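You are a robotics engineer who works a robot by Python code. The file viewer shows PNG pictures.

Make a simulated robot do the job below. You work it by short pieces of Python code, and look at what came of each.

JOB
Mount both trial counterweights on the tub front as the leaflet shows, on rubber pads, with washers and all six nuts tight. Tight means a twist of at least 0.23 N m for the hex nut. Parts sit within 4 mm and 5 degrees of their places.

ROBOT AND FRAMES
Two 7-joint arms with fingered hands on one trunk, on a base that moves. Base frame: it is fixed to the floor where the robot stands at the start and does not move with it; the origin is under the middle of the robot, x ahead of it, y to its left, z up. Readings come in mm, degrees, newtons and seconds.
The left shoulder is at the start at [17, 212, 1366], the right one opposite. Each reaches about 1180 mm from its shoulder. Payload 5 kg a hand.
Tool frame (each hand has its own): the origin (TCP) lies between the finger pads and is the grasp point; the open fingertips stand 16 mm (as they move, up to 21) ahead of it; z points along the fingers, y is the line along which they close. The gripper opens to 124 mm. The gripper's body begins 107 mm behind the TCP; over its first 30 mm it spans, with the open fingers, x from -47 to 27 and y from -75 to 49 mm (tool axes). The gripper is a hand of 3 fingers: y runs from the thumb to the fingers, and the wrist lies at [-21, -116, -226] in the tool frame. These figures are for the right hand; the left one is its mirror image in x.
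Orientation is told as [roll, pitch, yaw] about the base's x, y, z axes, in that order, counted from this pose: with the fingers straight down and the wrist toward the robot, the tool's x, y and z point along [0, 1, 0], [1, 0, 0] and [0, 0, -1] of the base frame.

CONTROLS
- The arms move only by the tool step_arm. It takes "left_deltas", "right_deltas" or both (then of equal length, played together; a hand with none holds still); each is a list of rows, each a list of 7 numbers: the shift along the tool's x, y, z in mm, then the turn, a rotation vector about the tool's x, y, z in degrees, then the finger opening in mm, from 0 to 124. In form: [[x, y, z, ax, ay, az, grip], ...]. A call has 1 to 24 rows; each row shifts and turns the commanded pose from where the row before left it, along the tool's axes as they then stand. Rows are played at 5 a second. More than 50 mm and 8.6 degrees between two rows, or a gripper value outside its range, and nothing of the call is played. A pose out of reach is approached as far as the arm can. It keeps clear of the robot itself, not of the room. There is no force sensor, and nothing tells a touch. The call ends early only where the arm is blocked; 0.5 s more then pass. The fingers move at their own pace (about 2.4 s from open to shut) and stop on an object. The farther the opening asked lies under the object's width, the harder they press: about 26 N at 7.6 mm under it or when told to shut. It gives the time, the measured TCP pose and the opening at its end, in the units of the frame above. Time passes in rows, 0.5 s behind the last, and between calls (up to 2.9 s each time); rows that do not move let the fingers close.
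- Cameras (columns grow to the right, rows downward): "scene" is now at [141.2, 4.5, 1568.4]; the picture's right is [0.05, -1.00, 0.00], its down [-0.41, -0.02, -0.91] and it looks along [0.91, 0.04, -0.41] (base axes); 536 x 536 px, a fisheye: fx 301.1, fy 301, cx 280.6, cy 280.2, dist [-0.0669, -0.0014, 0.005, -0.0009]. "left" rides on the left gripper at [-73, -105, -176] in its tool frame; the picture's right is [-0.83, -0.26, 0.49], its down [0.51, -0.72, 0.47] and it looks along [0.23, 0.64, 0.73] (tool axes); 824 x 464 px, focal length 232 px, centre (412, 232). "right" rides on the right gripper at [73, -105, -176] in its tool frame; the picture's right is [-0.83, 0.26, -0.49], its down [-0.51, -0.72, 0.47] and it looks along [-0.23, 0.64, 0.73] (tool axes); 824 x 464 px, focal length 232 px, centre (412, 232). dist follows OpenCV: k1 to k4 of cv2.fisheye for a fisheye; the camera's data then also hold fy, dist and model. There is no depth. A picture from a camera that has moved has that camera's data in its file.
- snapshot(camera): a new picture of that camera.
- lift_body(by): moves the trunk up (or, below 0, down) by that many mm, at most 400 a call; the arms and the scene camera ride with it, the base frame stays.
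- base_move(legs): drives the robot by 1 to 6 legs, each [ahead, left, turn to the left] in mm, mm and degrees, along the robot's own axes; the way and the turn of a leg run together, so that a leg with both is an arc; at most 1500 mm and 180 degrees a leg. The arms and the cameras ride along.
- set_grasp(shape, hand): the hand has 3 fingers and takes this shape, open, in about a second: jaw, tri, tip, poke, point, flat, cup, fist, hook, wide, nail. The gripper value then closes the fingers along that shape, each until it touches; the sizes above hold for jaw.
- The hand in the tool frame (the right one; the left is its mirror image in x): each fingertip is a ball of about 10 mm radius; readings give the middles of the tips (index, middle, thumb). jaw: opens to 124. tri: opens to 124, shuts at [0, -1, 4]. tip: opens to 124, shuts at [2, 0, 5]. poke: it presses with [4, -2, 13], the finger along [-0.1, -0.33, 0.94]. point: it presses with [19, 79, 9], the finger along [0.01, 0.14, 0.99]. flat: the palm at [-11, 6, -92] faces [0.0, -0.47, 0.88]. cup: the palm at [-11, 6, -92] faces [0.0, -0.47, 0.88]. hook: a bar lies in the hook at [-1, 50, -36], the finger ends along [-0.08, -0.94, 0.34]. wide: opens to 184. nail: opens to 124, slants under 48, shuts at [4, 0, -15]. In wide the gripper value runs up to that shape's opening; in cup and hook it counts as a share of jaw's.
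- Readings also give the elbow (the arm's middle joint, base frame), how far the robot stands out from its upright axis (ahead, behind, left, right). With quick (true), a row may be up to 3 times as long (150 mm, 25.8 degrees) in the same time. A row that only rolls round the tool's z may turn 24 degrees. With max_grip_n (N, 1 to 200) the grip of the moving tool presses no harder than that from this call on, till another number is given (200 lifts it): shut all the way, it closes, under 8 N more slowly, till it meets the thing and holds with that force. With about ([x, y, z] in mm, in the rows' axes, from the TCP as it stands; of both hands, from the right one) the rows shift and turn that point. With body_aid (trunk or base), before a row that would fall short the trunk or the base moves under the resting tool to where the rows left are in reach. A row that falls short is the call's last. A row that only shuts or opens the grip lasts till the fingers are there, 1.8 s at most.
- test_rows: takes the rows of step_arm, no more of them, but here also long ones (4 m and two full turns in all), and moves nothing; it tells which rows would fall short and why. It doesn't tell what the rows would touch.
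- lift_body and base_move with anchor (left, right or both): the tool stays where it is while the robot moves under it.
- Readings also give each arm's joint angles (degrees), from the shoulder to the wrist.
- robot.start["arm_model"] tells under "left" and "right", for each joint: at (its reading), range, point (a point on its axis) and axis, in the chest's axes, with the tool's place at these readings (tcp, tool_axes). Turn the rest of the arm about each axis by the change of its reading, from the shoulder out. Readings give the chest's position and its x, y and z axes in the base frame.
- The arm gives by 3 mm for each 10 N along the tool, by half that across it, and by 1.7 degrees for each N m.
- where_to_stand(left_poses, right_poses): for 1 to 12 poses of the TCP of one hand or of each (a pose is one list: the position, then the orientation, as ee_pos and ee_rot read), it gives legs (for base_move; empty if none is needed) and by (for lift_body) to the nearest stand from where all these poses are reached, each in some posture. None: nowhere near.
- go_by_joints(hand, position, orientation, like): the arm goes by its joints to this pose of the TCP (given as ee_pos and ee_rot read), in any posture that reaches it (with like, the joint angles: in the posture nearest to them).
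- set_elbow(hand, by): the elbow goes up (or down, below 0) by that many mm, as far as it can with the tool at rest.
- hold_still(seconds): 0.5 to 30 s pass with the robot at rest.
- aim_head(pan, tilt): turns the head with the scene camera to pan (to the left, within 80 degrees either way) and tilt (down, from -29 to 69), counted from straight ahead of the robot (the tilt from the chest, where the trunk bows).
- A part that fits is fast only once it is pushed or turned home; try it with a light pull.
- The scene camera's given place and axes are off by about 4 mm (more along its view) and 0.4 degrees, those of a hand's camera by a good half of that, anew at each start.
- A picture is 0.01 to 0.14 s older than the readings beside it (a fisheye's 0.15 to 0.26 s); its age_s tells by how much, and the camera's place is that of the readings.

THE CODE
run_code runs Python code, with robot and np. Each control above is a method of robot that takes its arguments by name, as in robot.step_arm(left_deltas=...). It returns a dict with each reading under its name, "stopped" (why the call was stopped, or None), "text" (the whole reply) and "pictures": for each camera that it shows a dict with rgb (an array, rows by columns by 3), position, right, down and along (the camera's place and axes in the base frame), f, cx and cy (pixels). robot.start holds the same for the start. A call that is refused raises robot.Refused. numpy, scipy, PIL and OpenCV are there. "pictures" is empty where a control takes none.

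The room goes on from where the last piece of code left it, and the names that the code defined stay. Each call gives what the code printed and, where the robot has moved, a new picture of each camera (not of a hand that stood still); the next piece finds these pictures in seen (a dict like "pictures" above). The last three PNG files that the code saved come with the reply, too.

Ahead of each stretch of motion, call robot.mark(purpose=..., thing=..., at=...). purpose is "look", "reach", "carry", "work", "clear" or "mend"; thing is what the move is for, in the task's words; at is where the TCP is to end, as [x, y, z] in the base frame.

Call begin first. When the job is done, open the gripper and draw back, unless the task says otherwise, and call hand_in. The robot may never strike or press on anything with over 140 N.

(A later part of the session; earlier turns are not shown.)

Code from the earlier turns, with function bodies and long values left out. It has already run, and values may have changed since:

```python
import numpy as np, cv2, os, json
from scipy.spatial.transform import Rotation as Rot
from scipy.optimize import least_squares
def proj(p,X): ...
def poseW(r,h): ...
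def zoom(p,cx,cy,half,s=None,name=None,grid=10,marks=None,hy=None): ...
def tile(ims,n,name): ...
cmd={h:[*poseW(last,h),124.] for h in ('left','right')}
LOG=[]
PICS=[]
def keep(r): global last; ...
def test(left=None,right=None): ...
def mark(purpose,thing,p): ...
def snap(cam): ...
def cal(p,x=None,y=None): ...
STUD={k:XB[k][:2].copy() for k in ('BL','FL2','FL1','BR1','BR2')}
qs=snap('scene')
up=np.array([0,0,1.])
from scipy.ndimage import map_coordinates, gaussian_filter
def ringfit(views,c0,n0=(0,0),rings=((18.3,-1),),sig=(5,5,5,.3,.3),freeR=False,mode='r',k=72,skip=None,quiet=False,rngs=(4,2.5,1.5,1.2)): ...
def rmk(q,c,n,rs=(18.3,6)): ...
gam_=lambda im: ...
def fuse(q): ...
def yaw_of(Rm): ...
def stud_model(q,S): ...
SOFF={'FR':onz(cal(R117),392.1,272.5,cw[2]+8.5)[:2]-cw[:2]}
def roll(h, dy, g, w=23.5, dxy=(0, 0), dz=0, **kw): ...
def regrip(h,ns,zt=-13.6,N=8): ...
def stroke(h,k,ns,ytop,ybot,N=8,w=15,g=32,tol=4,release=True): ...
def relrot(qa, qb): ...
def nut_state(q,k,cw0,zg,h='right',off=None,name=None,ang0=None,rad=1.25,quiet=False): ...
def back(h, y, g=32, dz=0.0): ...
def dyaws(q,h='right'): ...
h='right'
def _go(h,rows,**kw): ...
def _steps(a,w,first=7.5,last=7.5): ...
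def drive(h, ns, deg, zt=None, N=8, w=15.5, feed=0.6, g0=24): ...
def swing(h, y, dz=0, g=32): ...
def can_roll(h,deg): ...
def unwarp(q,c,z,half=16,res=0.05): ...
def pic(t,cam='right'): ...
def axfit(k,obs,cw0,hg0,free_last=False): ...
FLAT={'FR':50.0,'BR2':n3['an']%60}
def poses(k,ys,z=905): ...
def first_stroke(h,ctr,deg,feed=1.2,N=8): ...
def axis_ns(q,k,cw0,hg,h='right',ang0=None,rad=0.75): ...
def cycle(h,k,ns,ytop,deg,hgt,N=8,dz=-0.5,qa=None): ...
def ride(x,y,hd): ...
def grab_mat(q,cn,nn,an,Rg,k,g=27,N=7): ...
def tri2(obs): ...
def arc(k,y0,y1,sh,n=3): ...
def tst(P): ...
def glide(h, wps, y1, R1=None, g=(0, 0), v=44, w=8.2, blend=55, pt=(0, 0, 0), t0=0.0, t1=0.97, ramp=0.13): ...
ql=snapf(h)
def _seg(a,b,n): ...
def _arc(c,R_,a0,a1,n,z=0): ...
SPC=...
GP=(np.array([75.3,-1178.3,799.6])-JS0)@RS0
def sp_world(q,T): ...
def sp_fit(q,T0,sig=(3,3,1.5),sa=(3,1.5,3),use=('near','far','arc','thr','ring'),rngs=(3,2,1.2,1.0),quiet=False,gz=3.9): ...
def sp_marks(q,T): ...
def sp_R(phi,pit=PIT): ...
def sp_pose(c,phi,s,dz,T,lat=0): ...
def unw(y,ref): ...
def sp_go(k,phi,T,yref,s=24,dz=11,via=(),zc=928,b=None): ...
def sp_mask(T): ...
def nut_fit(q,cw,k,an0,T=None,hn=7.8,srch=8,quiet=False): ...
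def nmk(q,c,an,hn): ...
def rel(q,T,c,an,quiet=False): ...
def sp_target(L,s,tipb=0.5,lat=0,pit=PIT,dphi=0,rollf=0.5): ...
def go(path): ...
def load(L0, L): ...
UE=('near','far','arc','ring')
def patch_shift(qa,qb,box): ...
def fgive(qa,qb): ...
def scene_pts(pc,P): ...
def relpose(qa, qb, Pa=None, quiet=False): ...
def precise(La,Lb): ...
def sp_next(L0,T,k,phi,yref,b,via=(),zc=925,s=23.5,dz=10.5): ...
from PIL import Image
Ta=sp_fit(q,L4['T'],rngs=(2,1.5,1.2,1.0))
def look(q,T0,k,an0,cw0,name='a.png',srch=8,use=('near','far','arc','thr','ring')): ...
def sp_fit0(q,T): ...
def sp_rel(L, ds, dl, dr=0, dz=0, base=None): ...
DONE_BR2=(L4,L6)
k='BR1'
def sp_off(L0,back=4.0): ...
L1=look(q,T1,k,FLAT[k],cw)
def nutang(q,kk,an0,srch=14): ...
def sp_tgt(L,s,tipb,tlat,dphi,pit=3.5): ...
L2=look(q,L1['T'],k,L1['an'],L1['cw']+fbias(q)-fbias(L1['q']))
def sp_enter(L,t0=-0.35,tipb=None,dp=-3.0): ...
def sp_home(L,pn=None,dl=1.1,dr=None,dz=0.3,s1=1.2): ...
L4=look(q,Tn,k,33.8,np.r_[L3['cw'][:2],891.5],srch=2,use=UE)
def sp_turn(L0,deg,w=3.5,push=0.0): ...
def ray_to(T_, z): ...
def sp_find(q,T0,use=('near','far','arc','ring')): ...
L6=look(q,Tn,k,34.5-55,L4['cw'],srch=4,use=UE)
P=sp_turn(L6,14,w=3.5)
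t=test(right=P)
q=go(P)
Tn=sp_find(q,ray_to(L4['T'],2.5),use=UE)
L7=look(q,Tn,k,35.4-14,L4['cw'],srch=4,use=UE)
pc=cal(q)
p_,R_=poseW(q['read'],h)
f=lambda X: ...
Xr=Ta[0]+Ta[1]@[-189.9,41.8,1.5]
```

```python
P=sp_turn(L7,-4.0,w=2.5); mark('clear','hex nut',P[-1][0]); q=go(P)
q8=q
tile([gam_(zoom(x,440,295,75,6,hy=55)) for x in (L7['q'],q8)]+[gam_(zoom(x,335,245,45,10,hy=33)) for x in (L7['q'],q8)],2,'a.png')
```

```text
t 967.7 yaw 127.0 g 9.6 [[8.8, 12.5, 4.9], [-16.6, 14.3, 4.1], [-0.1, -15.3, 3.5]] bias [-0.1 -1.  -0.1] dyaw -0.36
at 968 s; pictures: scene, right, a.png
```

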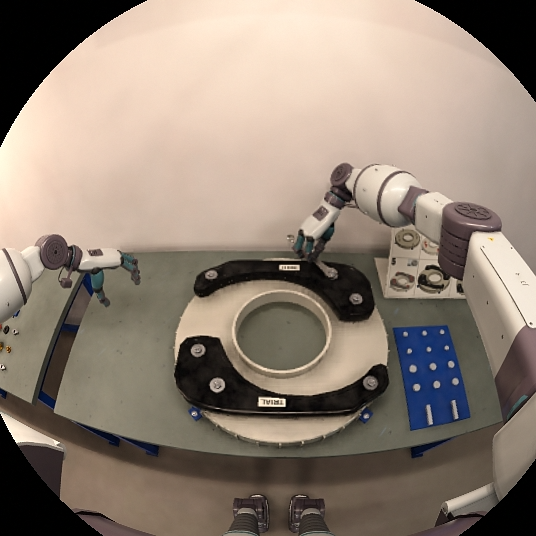

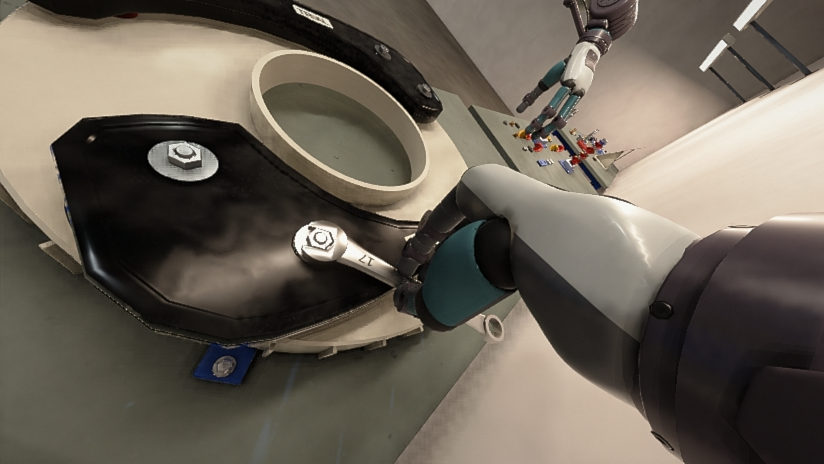

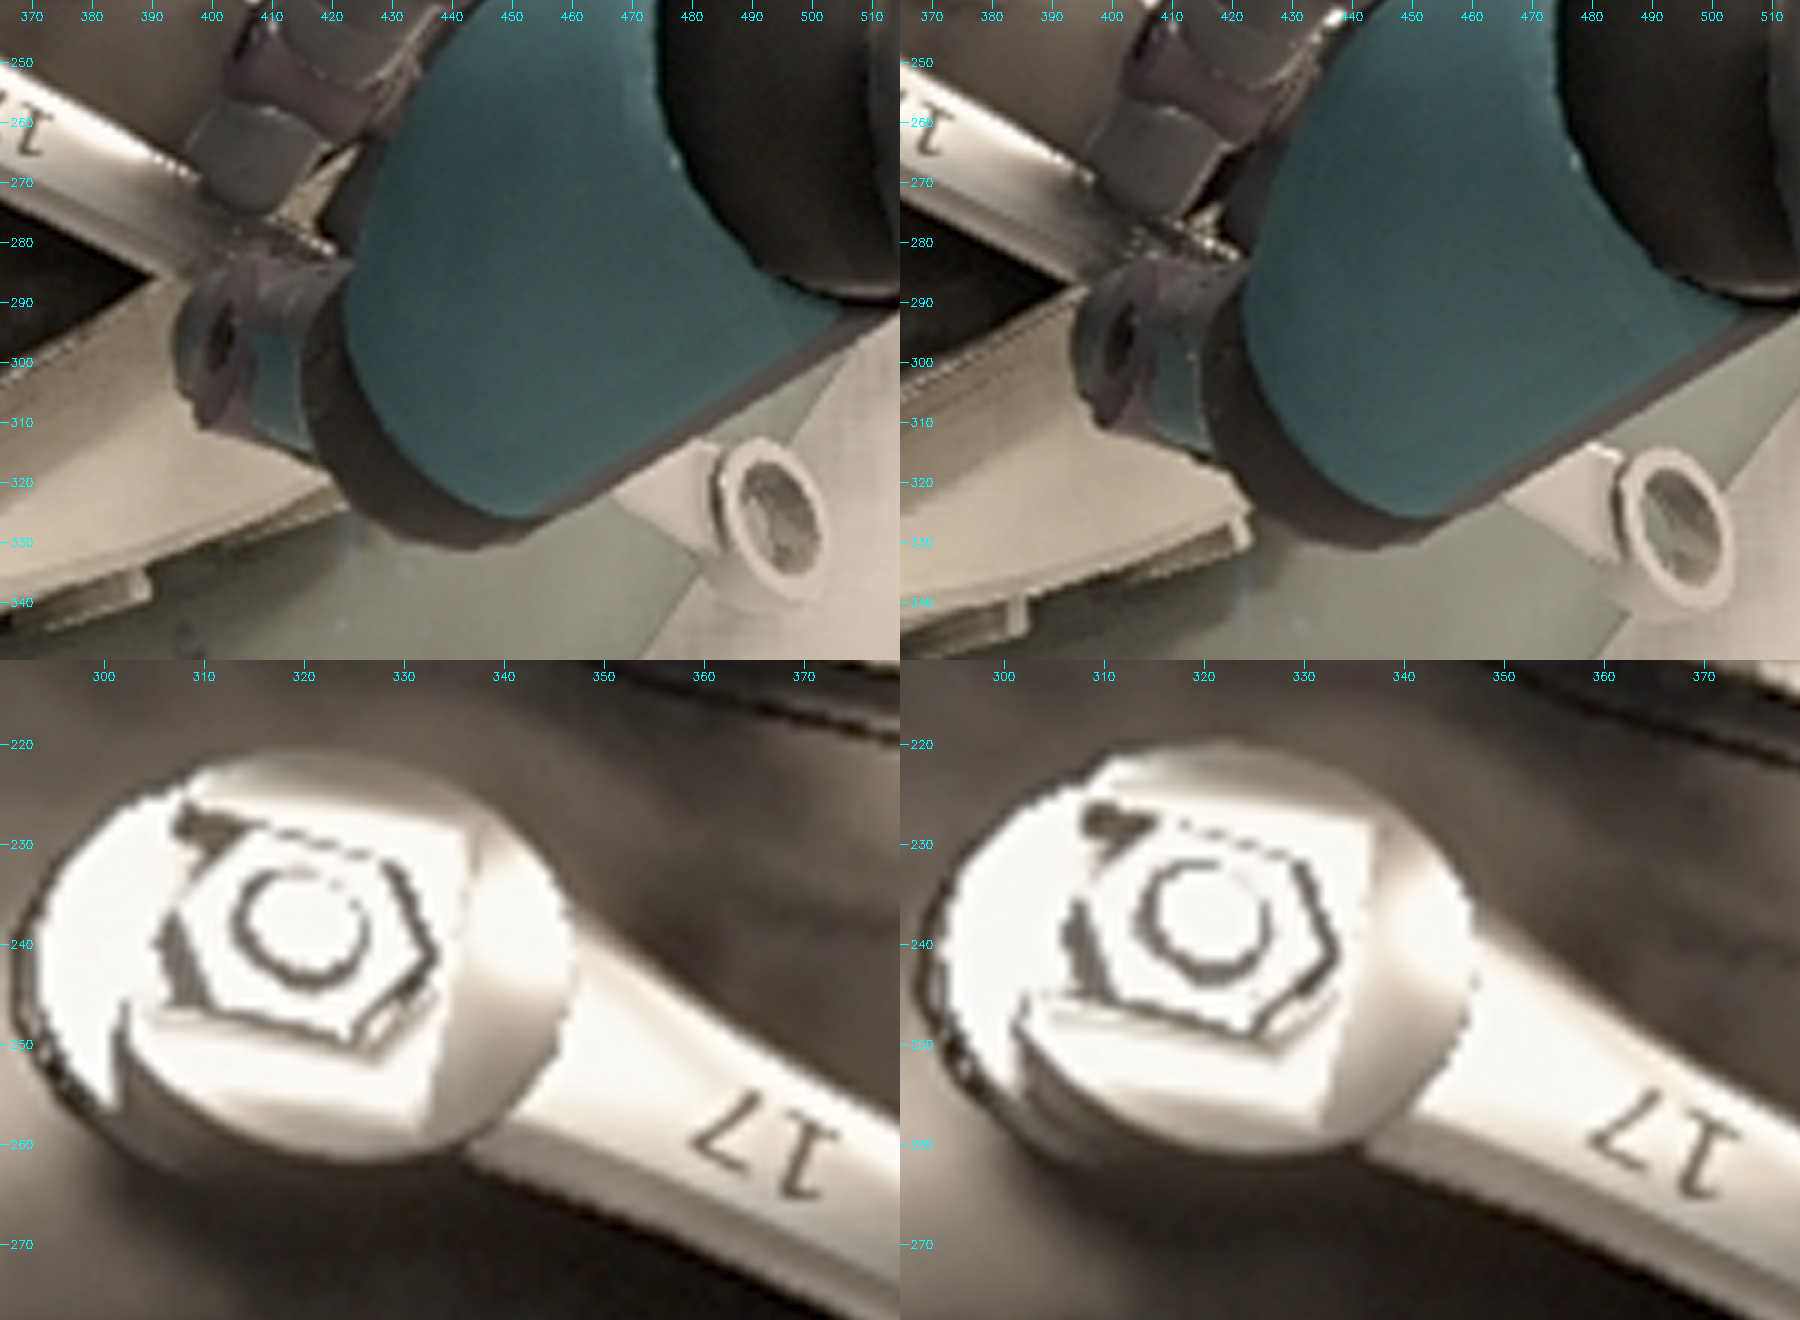

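```python
DONE_BR1=(L4,L7)
Tn=sp_find(q,ray_to(L4['T'],2.5),use=('arc','ring','far'))
T8=sp_fit(q,Tn,use=('far','arc','ring'),rngs=(2.5,1.5,1.2,1),gz=5.3,sig=(2,2,1),sa=(1,2,2))
tile([gam_(zoom(q,322,241,40,10,hy=32,marks=sp_marks(q,T8))),gam_(zoom(q,497,325,40,10,hy=32,marks=sp_marks(q,T8)))],2,'a.png')
k='BL'; print(FLAT[k],SOFF[k])
c=np.r_[STUD[k],891.9]
for phi0 in (110,):
    path=[]
    p1,R1=sp_pose(c,phi0,23,10,T8); y1=unw(yaw_of(R1),0); print(p1,y1)
    path=glide(h,[np.r_[cmd[h][0][:2],925],np.r_[p1[:2],926],p1],y1,R1)+[[*sp_pose(c,phi0-d,1,7,T8),0] for d in range(0,80,6)]
    test(right=path)
```

```text
find [ 2.  -1.4  0.7]
jaw in tool [86.21, -4.71, 1.98] axis -15.15 normal [-0.4, 1.3] grip [0.1, -3.3, 5.9] inl 33 / 40
20.0 [-1.2 -0.1]
[ 508.3 -616.3  910.5] 4.9643301488687825
32 rows: every row is in reach
right fingertips at the last pose, as now bent (base frame): [[1227.0, -244.0, 902.0], [1215.0, -266.0, 905.0], [1199.0, -237.0, 904.0]]
at 968 s; pictures: scene, a.png
```

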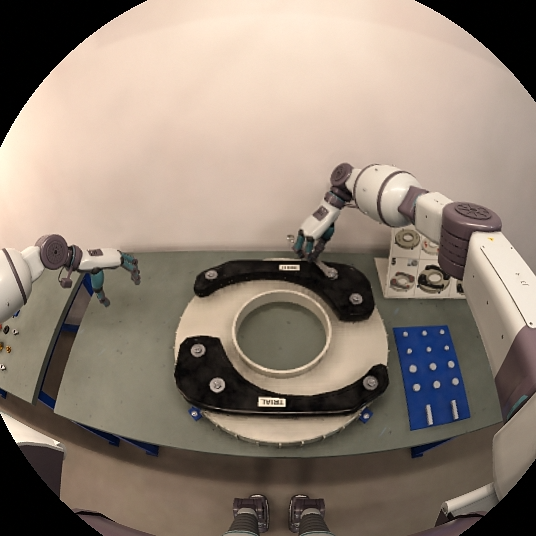

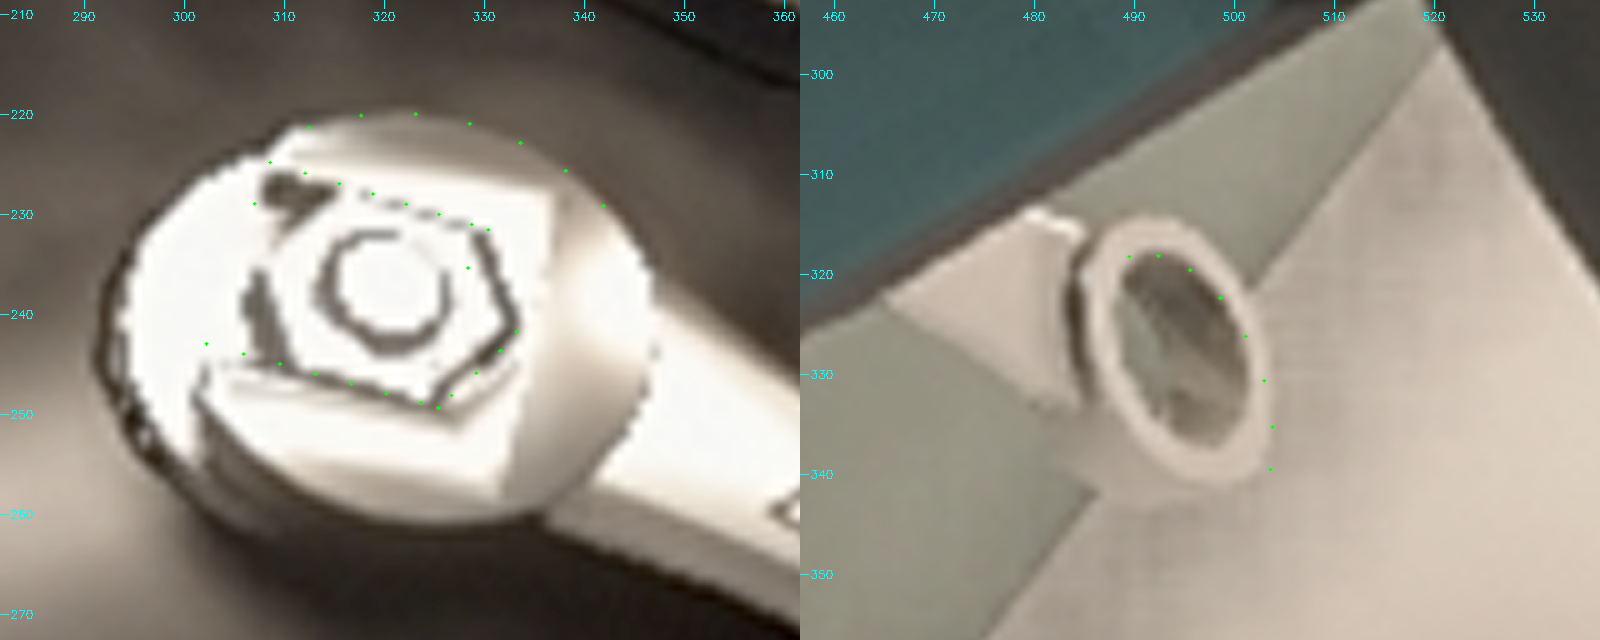

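```python
Pr=SPC['ring']; A=np.c_[2*Pr[:,:2],np.ones(len(Pr))]; s_=np.linalg.lstsq(A,(Pr[:,:2]**2).sum(1),rcond=None)[0]; RC=np.r_[s_[:2],Pr[:,2].mean()]; RR=np.sqrt(s_[2]+s_[0]**2+s_[1]**2); print(RC,RR,np.round(Pr[[0,-1]],1))
aa=np.radians(np.arange(0,360,15)); circ=lambda r:RC+np.c_[r*np.cos(aa),r*np.sin(aa),0*aa]
# calibrate the hole's radius on a picture with a good fit
qg=DONE_BR2[0]['q']; Tg=DONE_BR2[0]['T']; ims=[]
for qq,TT_ in ((qg,Tg),(DONE_BR2[1]['q'],DONE_BR2[1]['T'])):
    c_,Rw_=sp_world(qq,TT_); img=np.log(qq['rgb'].astype(float).mean(-1)+25)*100; smp=lambda P:map_coordinates(img,P.T[::-1],order=1); pr=lambda r:smp(proj(cal(qq),c_+circ(r)@Rw_.T)).mean()
    print([(r,round(pr(r+.5)-pr(r-.5))) for r in np.arange(7,15,.5)])
    ims.append(gam_(zoom(qq,497,327,30,12,hy=25,marks=proj(cal(qq),c_+np.vstack([circ(9.3),circ(RR)])@Rw_.T))))
tile(ims,2,'a.png')
```

```text
[-183.5   48.2    1.5] 12.899999999998743 [[-194.7   54.6    1.5]
 [-177.    37.     1.5]]
[(np.float64(7.0), 2), (np.float64(7.5), 7), (np.float64(8.0), 13), (np.float64(8.5), 20), (np.float64(9.0), 23), (np.float64(9.5), 19), (np.float64(10.0), 11), (np.float64(10.5), 5), (np.float64(11.0), 2), (np.float64(11.5), 2), (np.float64(12.0), 3), (np.float64(12.5), 4), (np.float64(13.0), 3), (np.float64(13.5), -1), (np.float64(14.0), -5), (np.float64(14.5), -5)]
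[(np.float64(7.0), -2), (np.float64(7.5), 9), (np.float64(8.0), 25), (np.float64(8.5), 36), (np.float64(9.0), 39), (np.float64(9.5), 31), (np.float64(10.0), 18), (np.float64(10.5), 7), (np.float64(11.0), 0), (np.float64(11.5), -7), (np.float64(12.0), -16), (np.float64(12.5), -27), (np.float64(13.0), -33), (np.float64(13.5), -30), (np.float64(14.0), -20), (np.float64(14.5), -8)]
at 968 s; pictures: a.png
```

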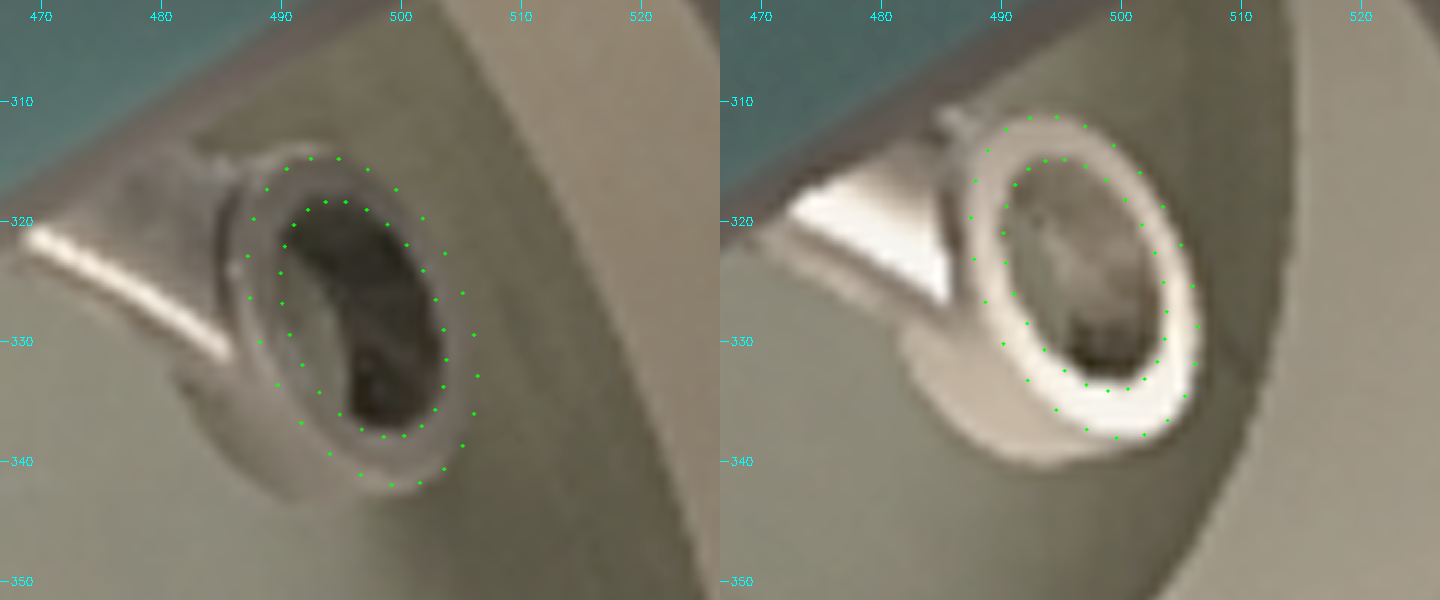

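```python
SPC['hole']=circ(8.9)
def sp_all(q,T0,gz,jaw=('near','far','arc','thr'),quiet=False,rj=4,rr=7):
    pc=cal(q); img=np.log(q['rgb'].astype(float).mean(-1)+25)*100; smp=lambda P:map_coordinates(img,P.T[::-1],order=1); c,Rw=sp_world(q,T0)
    def shift(names,r):
        UN=[]
        for nm in names:
            U=proj(pc,c+SPC[nm]@Rw.T); D=np.gradient(U,axis=0); N=np.c_[D[:,1],-D[:,0]]; UN.append((U,N/np.linalg.norm(N,axis=1)[:,None],2 if nm=='hole' else 1))
        g=np.arange(-r,r+.1,.5); return max(((sum(w*np.sqrt(abs((smp(U+[a,b]-N*.6)-smp(U+[a,b]+N*.6)).clip(-40,40).mean())) for U,N,w in UN),(a,b)) for a in g for b in g))[1]
    sj,sr=shift(jaw,rj),shift(('hole','ring'),rr); K=np.array([[0,0,0.],RC]); U0=proj(pc,c+K@Rw.T)+np.array([sj,sr])
    TT=lambda x:(T0[0]+x[:3],Rot.from_rotvec(x[3:],degrees=True).as_matrix()@T0[1])
    def res(x):
        T_=TT(x); c_,R_=sp_world(q,T_); return np.r_[(proj(pc,c_+K@R_.T)-U0).ravel()/0.3,((T_[0]+T_[1]@GP)[2]-gz)/0.3,x[:3]/10,x[3]/0.3,x[4:]/5]
    T_=TT(least_squares(res,np.zeros(6)).x)
    if not quiet: print('shifts',sj,sr)
    return sp_fit(q,T_,use=tuple(jaw)+('hole','ring'),rngs=(1.5,1.2,1.0),gz=gz,quiet=quiet,sa=(1.5,1.5,3))
T8=sp_all(q,T8,5.3,jaw=('near','far','arc'))
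tile([gam_(zoom(q,322,241,40,10,hy=32,marks=sp_marks(q,T8))),gam_(zoom(q,497,325,40,10,hy=32,marks=sp_marks(q,T8)))],2,'b.png')
GZ=5.3
def look(q,T0,k,an0,cw0,name='a.png',srch=8,jaw=('near','far','arc','thr')):
    T=sp_all(q,T0,GZ,jaw=jaw); cw=ringfit([q],cw0,rings=((18.2,-1),),sig=(3,3,0.05,.001,.001),skip=sp_mask(T),rngs=(4,2.5,1.5,1.2))[0]
    c,an,hn=nut_fit(q,cw,k,an0,T,srch=srch); R_=rel(q,T,c,an); u=(proj(cal(q),c)+proj(cal(q),sp_world(q,T)[0]))/2; ur=proj(cal(q),sp_world(q,T)[0]+sp_world(q,T)[1]@RC)
    tile([gam_(zoom(q,u[0],u[1],36,10,hy=28,marks=np.vstack([sp_marks(q,T),rmk(q,cw,up,(18.2,)),nmk(q,c,an,hn)]))),gam_(zoom(q,u[0],u[1],36,10,hy=28)),gam_(zoom(q,ur[0],ur[1],18,10,hy=28,marks=sp_marks(q,T)))],3,name) if False else None
    im=np.hstack([np.asarray(x) for x in (gam_(zoom(q,u[0],u[1],36,10,hy=28,marks=np.vstack([sp_marks(q,T),rmk(q,cw,up,(18.2,)),nmk(q,c,an,hn)]))),gam_(zoom(q,u[0],u[1],36,10,hy=28)),gam_(zoom(q,ur[0],ur[1],18,10,hy=28,marks=sp_marks(q,T))))]); Image.fromarray(im.astype(np.uint8)).save(name)
    return dict(q=q,T=T,cw=cw,c=c,an=an,hn=hn,k=k,**R_)
Lprev=dict(L7); Lprev['k']='BR1'; Lprev['T']=T8
_so=sp_off
def sp_off(L0,back=4.0):
    P=sp_turn(L0,-back,w=5)[-1] if back else [cmd[h][0],cmd[h][1],0]; T_=L0['T']; u=P[1]@T_[1][:,0]; u[2]=0; u/=np.linalg.norm(u)
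    return ([P] if back else [])+[[P[0]-u*4+[0,0,.5],P[1],0],[P[0]-u*12+[0,0,1.5],P[1],0],[P[0]-u*19+[0,0,7],P[1],0]]
sp_off.__defaults__=(0,)
q=sp_next(Lprev,T8,k,110-3,0,np.array([-0.2,-1.5,-0.8]),s=23.0,dz=10.0,via=([545,-700,926],))
sp_off.__defaults__=(4.0,)
T1=sp_all(q,T8,GZ,quiet=True); cw=ringfit([q],[*STUD[k],891.9],rings=((18.2,-1),),sig=(4,4,0.3,.001,.001),skip=sp_mask(T1),rngs=(6,4,2.5,1.5,1.2),quiet=True)[0]
L1=look(q,T1,k,FLAT[k],cw)
print('free depth',np.round(ringfit([q],L1['cw'],rings=((18.2,-1),),sig=(5,5,10,.001,.001),skip=sp_mask(L1['T']),rngs=(2.5,1.5,1.2),quiet=True)[0]-L1['cw'],2))
```

```text
shifts (np.float64(0.5), np.float64(0.0)) (np.float64(0.0), np.float64(-4.0))
jaw in tool [86.18, -4.87, 1.37] axis -16.44 normal [-0.5, 2.0] grip [0.2, -1.5, 5.4] inl 67 / 76
27 rows: every row is in reach
right fingertips at the last pose, as now bent (base frame): [[1336.0, -227.0, 906.0], [1354.0, -245.0, 909.0], [1322.0, -252.0, 907.0]]
least height over other nuts 99
t 975.2 yaw 0.7 g 0.0 bias [0.5 0.  0.9]
shifts (np.float64(-2.5), np.float64(-1.5)) (np.float64(-3.0), np.float64(-5.0))
jaw in tool [92.15, 1.5, 6.47] axis -14.34 normal [3.0, 1.2] grip [6.0, 1.7, 5.2] inl 28 / 48
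c [489.31, -509.51, 891.9] tilt 0.0 toward 80 R [18.2] inl 57 / 57 med 0.06
nut off washer [-0.69, -0.19] flats 15.3 high 7.59 inl 58 / 58 of 58
{'phi': 104.54, 'pn': 105.33, 'da': -0.8, 's': 17.83, 'lat': -9.55, 'tlat': -9.73, 'dz': 7.2, 'tipb': -0.66, 'pit': 7.18, 'roll': -0.28}
free depth [-0.  -0.   0.1]
at 975 s; pictures: scene, right, b.png, a.png
```

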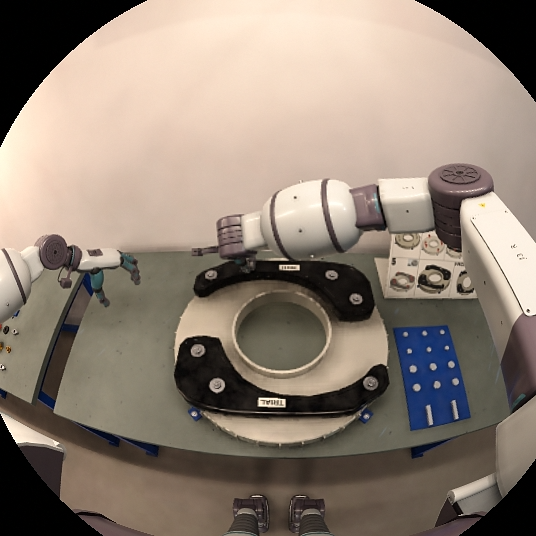

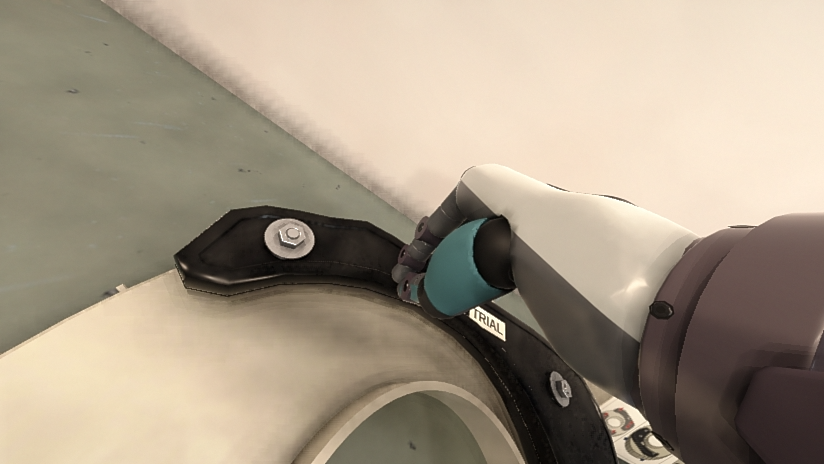

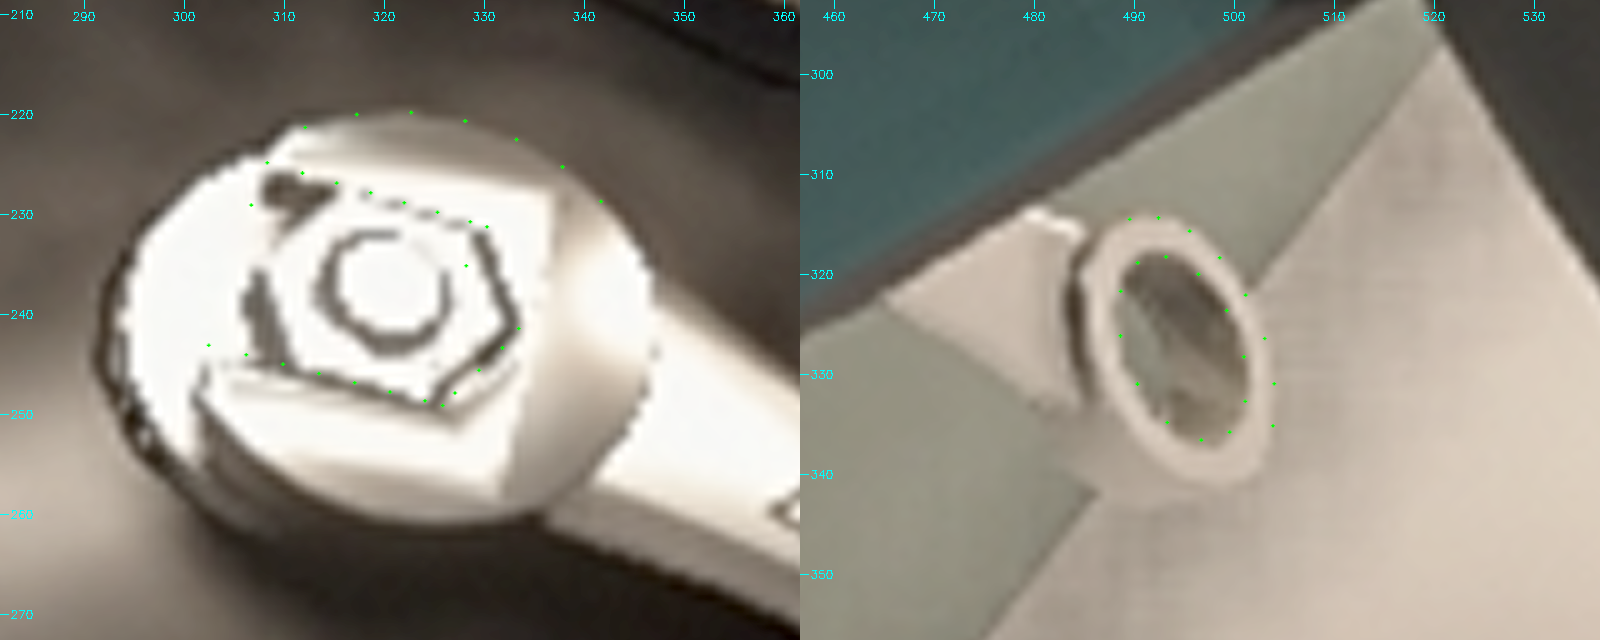

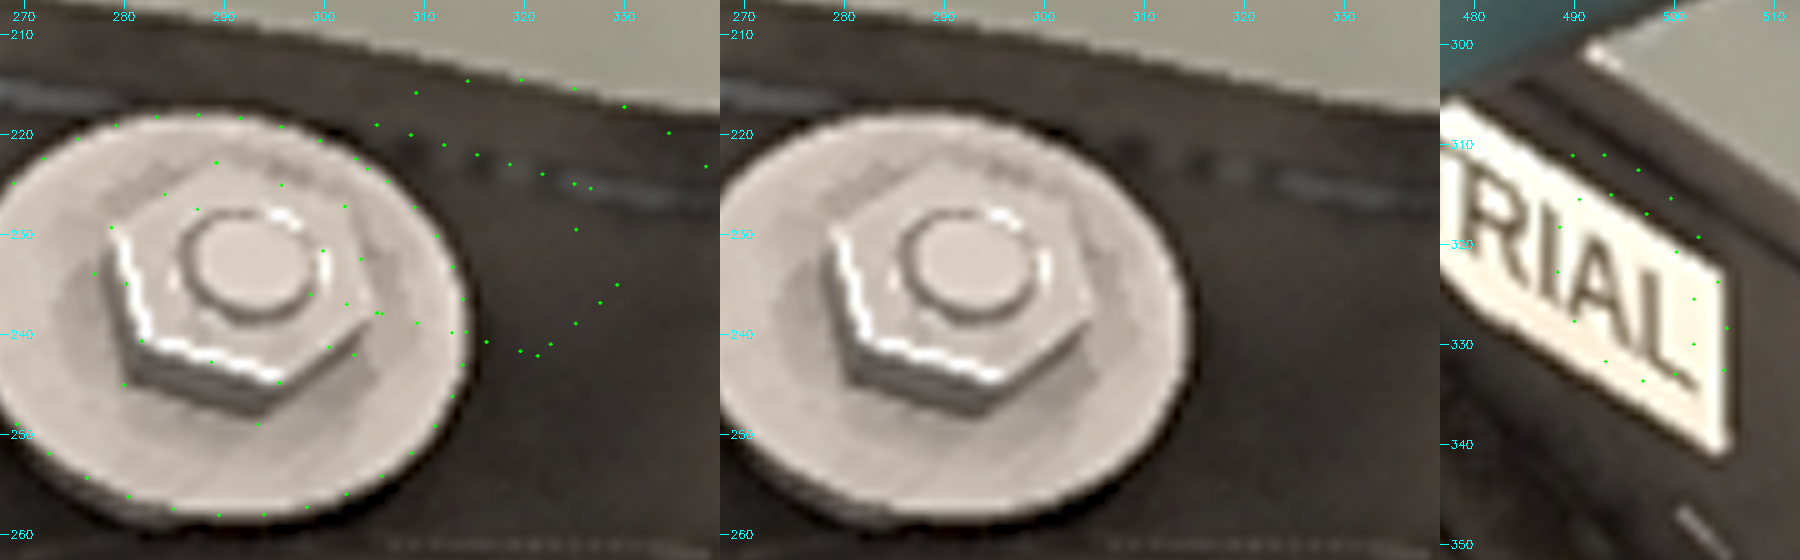

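```python
print([(l['t'],l.get('right_grip_width')) for l in LOG[-6:]])
rec=[x for x in PICS if x['read']['t']>967.9]; print([(x['cam'],x['t']) for x in rec])
rs=[x for x in rec if x['cam']=='right']
Image.fromarray(np.vstack([np.hstack([gam_(rs[0]['rgb']),gam_(rs[1]['rgb'])])]) if False else np.hstack([rs[0]['rgb'],rs[1]['rgb']])).save('a.png')
ql=snap('left'); qs=snap('scene')
Image.fromarray(ql['rgb']).resize((1648,928),Image.BICUBIC).save('b.png')
ss=[x for x in rec if x['cam']=='scene']
tile([zoom(x,290,280,110,4,hy=70) for x in ss[-3:]+[qs]],2,'c.png')
```

```text
[(962.1, 10.7), (965.5, 9.9), (966.8, 9.9), (967.7, 9.6), (968.8, 7.2), (975.2, 0.0)]
[('right', None)]
Traceback (most recent call last):
  File "code293", line 5, in <module>
    Image.fromarray(np.vstack([np.hstack([gam_(rs[0]['rgb']),gam_(rs[1]['rgb'])])]) if False else np.hstack([rs[0]['rgb'],rs[1]['rgb']])).save('a.png')
                                                                                                                          ~~^^^
IndexError: list index out of range
at 975 s; pictures: none, as the robot has not moved
```

```python
ql=snap('left'); qs=snap('scene'); qr=snap('right')
Image.fromarray(ql['rgb']).resize((1648,928),Image.BICUBIC).save('b.png')
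Image.fromarray(qr['rgb']).resize((1648,928),Image.BICUBIC).save('a.png')
tile([zoom(qs,290,330,130,7,hy=110)],1,'c.png')
```

```text
at 975 s; pictures: b.png, a.png, c.png
```

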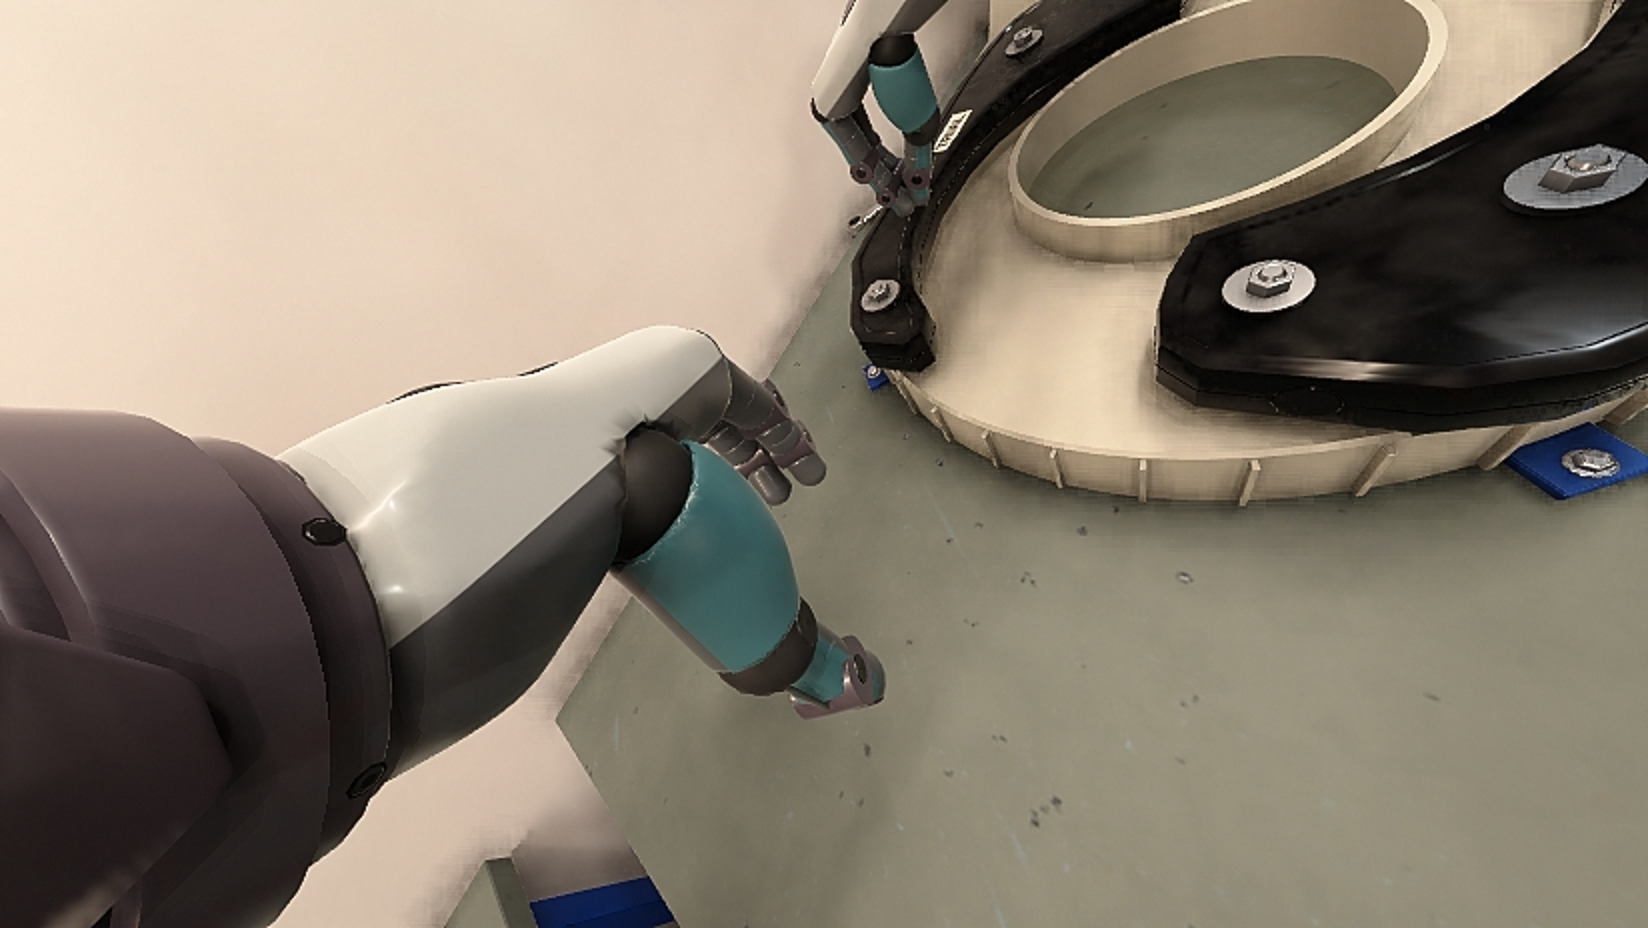

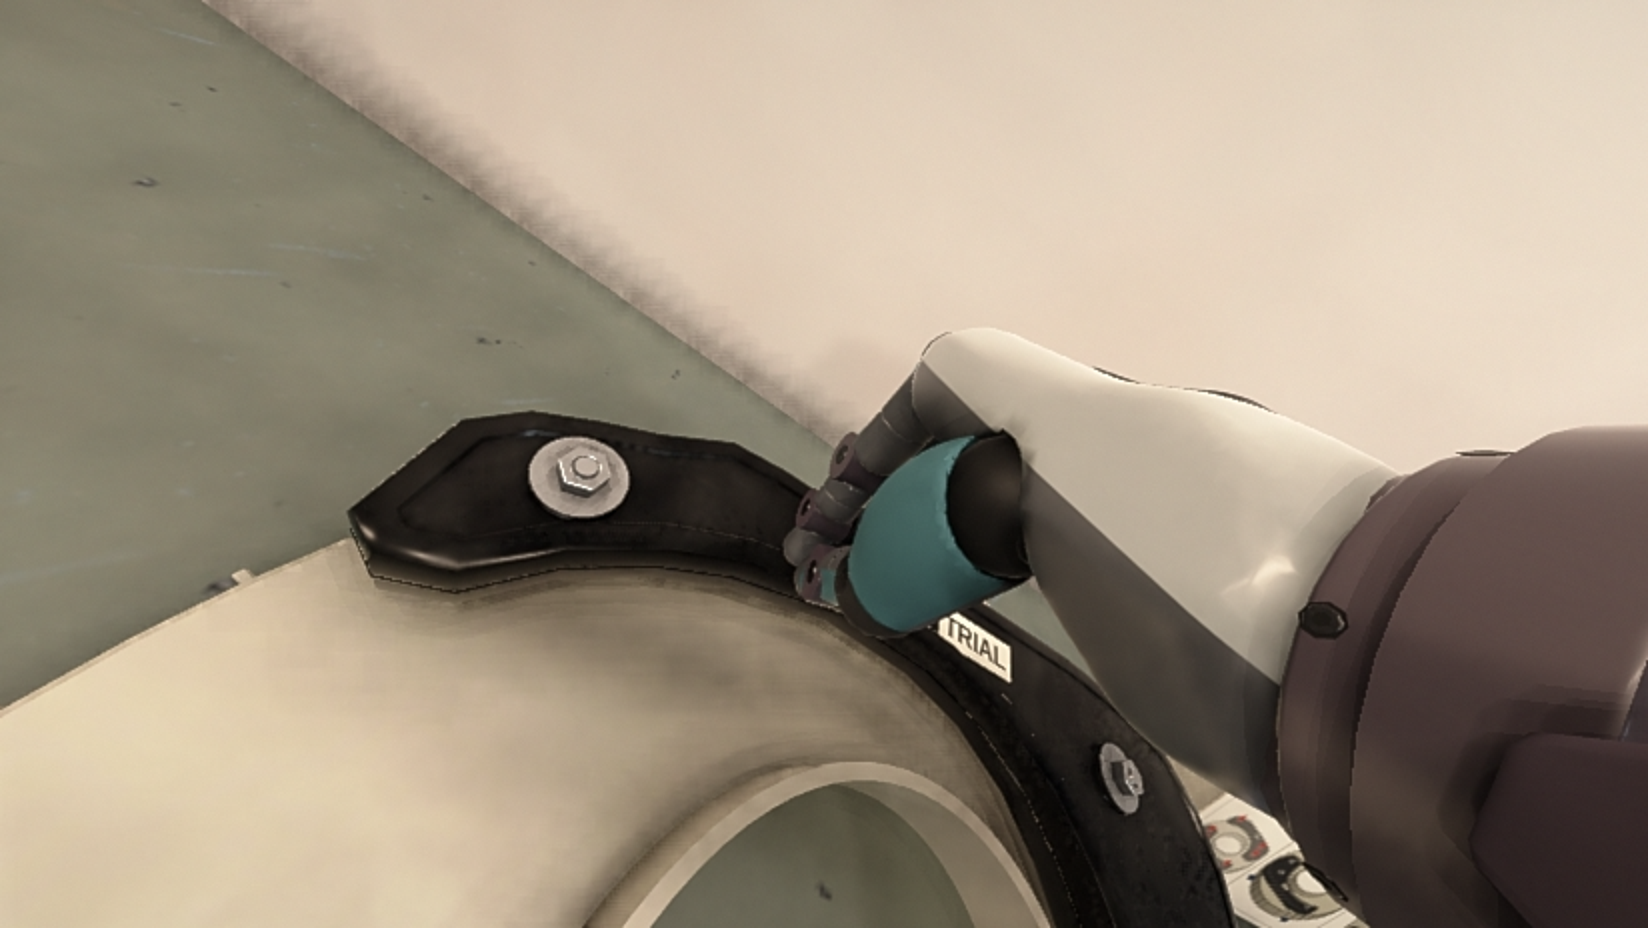

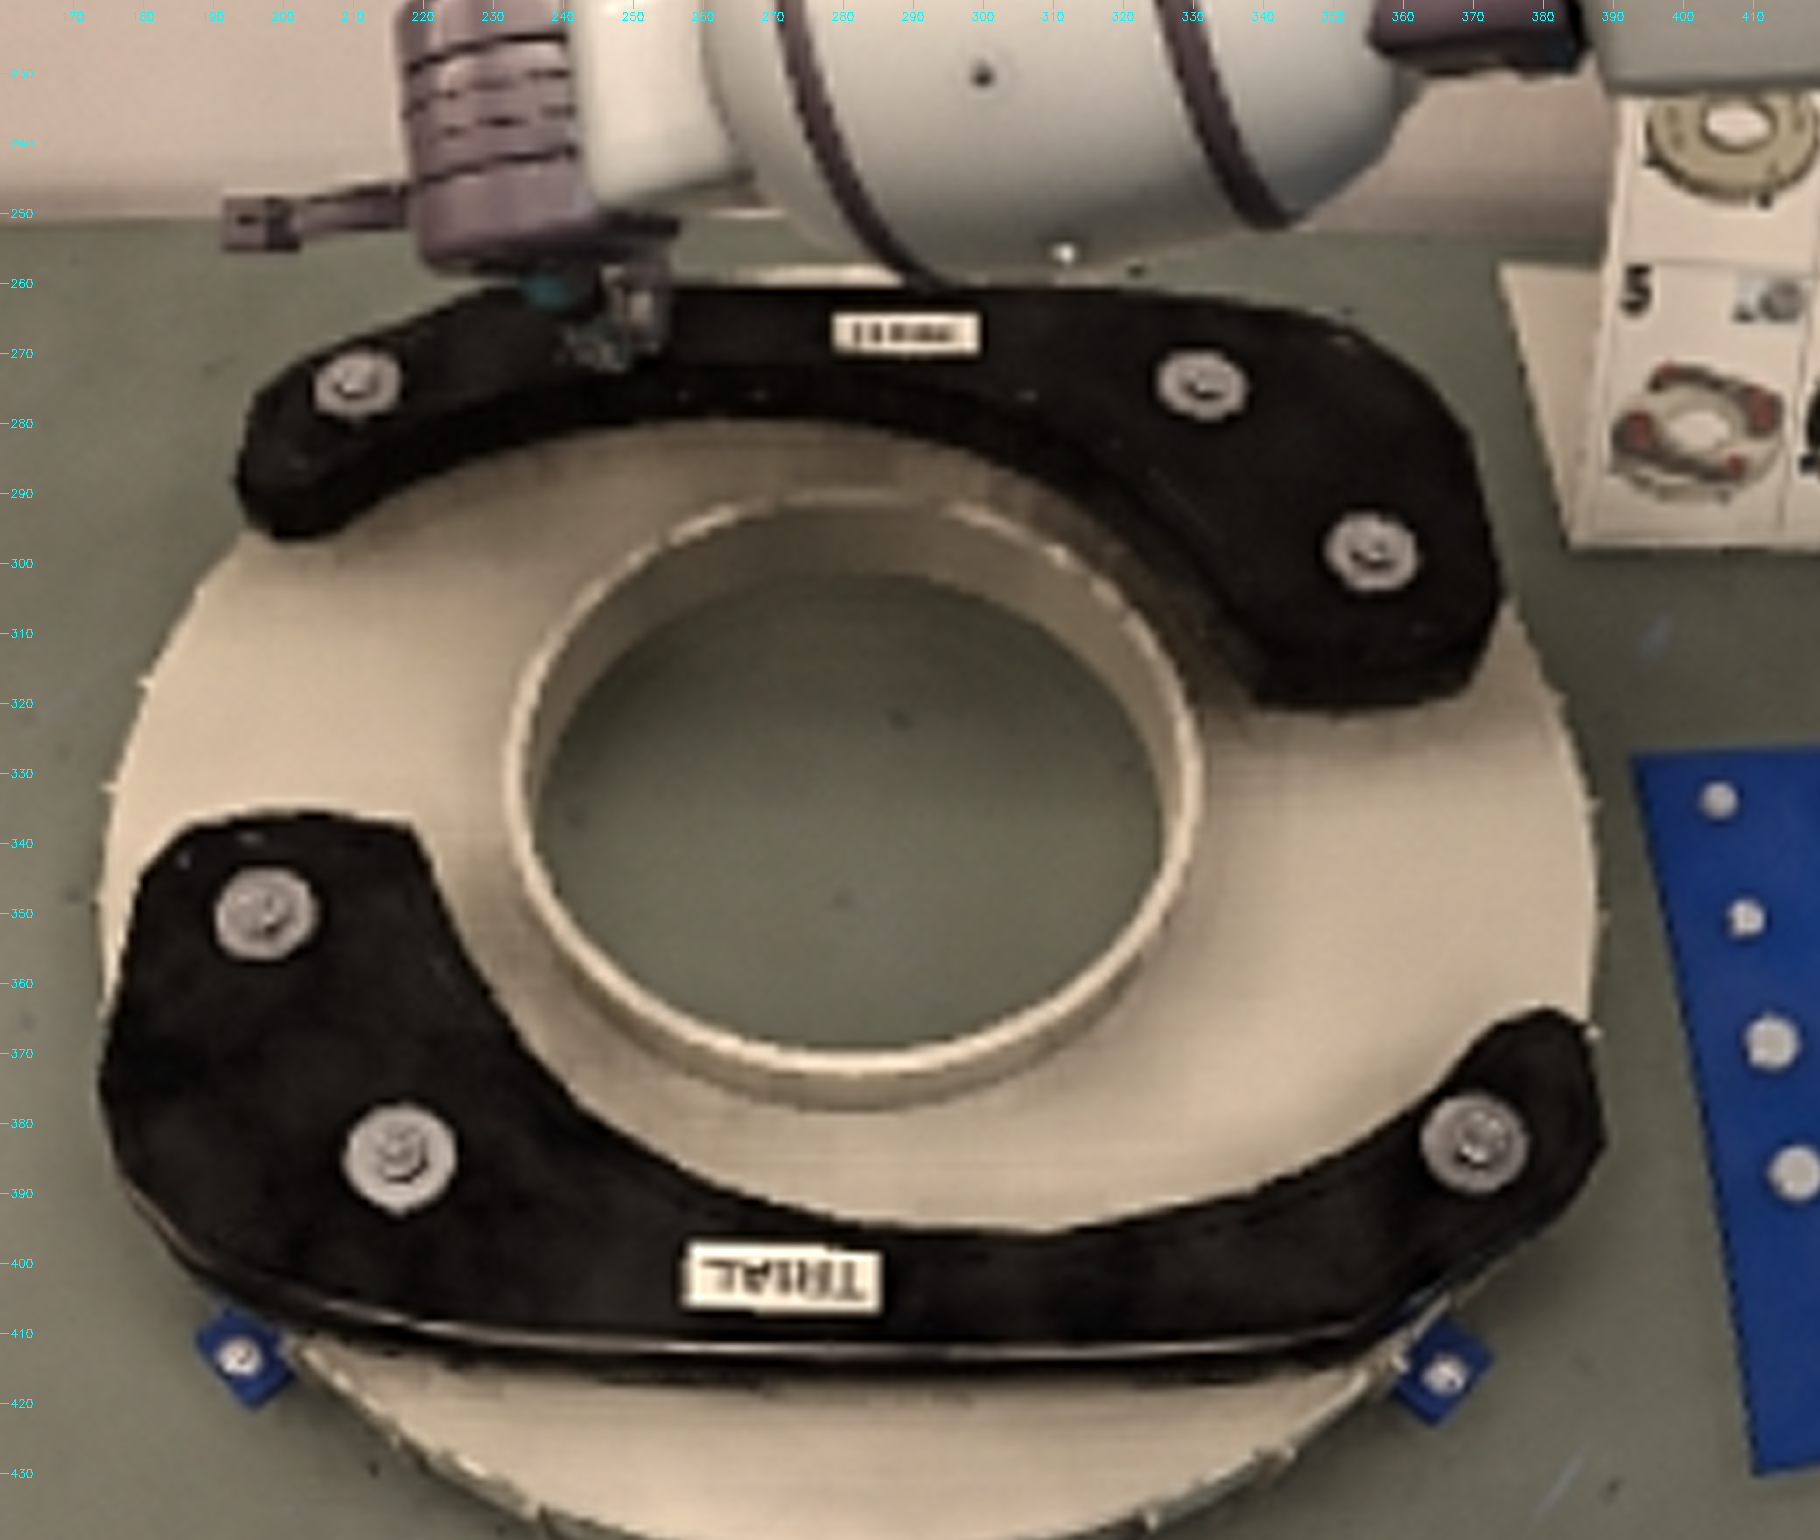

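```python
ql=fuse(ql)
tile([zoom(ql,436,106,36,12,hy=30),zoom(qs,285,255,45,10,hy=36)],2,'a.png')
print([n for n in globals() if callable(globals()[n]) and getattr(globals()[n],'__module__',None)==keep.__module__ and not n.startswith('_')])
```

```text
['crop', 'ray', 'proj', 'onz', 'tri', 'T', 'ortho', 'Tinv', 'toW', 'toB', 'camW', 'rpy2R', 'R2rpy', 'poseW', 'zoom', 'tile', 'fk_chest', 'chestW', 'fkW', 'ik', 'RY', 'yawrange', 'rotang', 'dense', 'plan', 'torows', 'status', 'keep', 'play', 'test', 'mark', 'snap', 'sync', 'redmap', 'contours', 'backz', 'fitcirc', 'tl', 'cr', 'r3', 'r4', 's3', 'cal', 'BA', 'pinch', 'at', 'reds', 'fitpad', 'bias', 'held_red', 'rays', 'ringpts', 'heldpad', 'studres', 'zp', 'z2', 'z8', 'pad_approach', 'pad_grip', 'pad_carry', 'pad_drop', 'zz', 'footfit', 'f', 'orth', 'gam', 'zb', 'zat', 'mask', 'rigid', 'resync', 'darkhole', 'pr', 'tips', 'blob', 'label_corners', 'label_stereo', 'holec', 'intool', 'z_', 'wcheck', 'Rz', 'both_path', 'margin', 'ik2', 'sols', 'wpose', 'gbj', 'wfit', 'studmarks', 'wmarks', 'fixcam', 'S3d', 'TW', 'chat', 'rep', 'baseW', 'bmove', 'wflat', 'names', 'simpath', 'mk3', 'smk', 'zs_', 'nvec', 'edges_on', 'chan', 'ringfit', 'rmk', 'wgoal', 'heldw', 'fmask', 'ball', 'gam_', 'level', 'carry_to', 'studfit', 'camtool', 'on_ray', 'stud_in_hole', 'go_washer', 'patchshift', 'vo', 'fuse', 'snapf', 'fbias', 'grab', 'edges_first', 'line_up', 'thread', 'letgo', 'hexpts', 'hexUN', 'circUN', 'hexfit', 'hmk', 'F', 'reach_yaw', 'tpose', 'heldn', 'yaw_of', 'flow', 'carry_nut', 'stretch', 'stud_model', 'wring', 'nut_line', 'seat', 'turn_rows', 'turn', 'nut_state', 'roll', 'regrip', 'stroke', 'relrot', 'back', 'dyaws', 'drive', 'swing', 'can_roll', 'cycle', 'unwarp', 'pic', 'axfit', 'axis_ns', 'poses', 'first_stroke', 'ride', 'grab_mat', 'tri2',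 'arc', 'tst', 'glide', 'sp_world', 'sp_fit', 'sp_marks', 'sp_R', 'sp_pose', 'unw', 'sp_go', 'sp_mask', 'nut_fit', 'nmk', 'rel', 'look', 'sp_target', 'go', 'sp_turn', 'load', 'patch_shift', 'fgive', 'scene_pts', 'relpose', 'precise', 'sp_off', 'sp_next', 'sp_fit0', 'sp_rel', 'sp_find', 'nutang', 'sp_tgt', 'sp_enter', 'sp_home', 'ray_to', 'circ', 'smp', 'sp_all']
at 975 s; pictures: a.png
```

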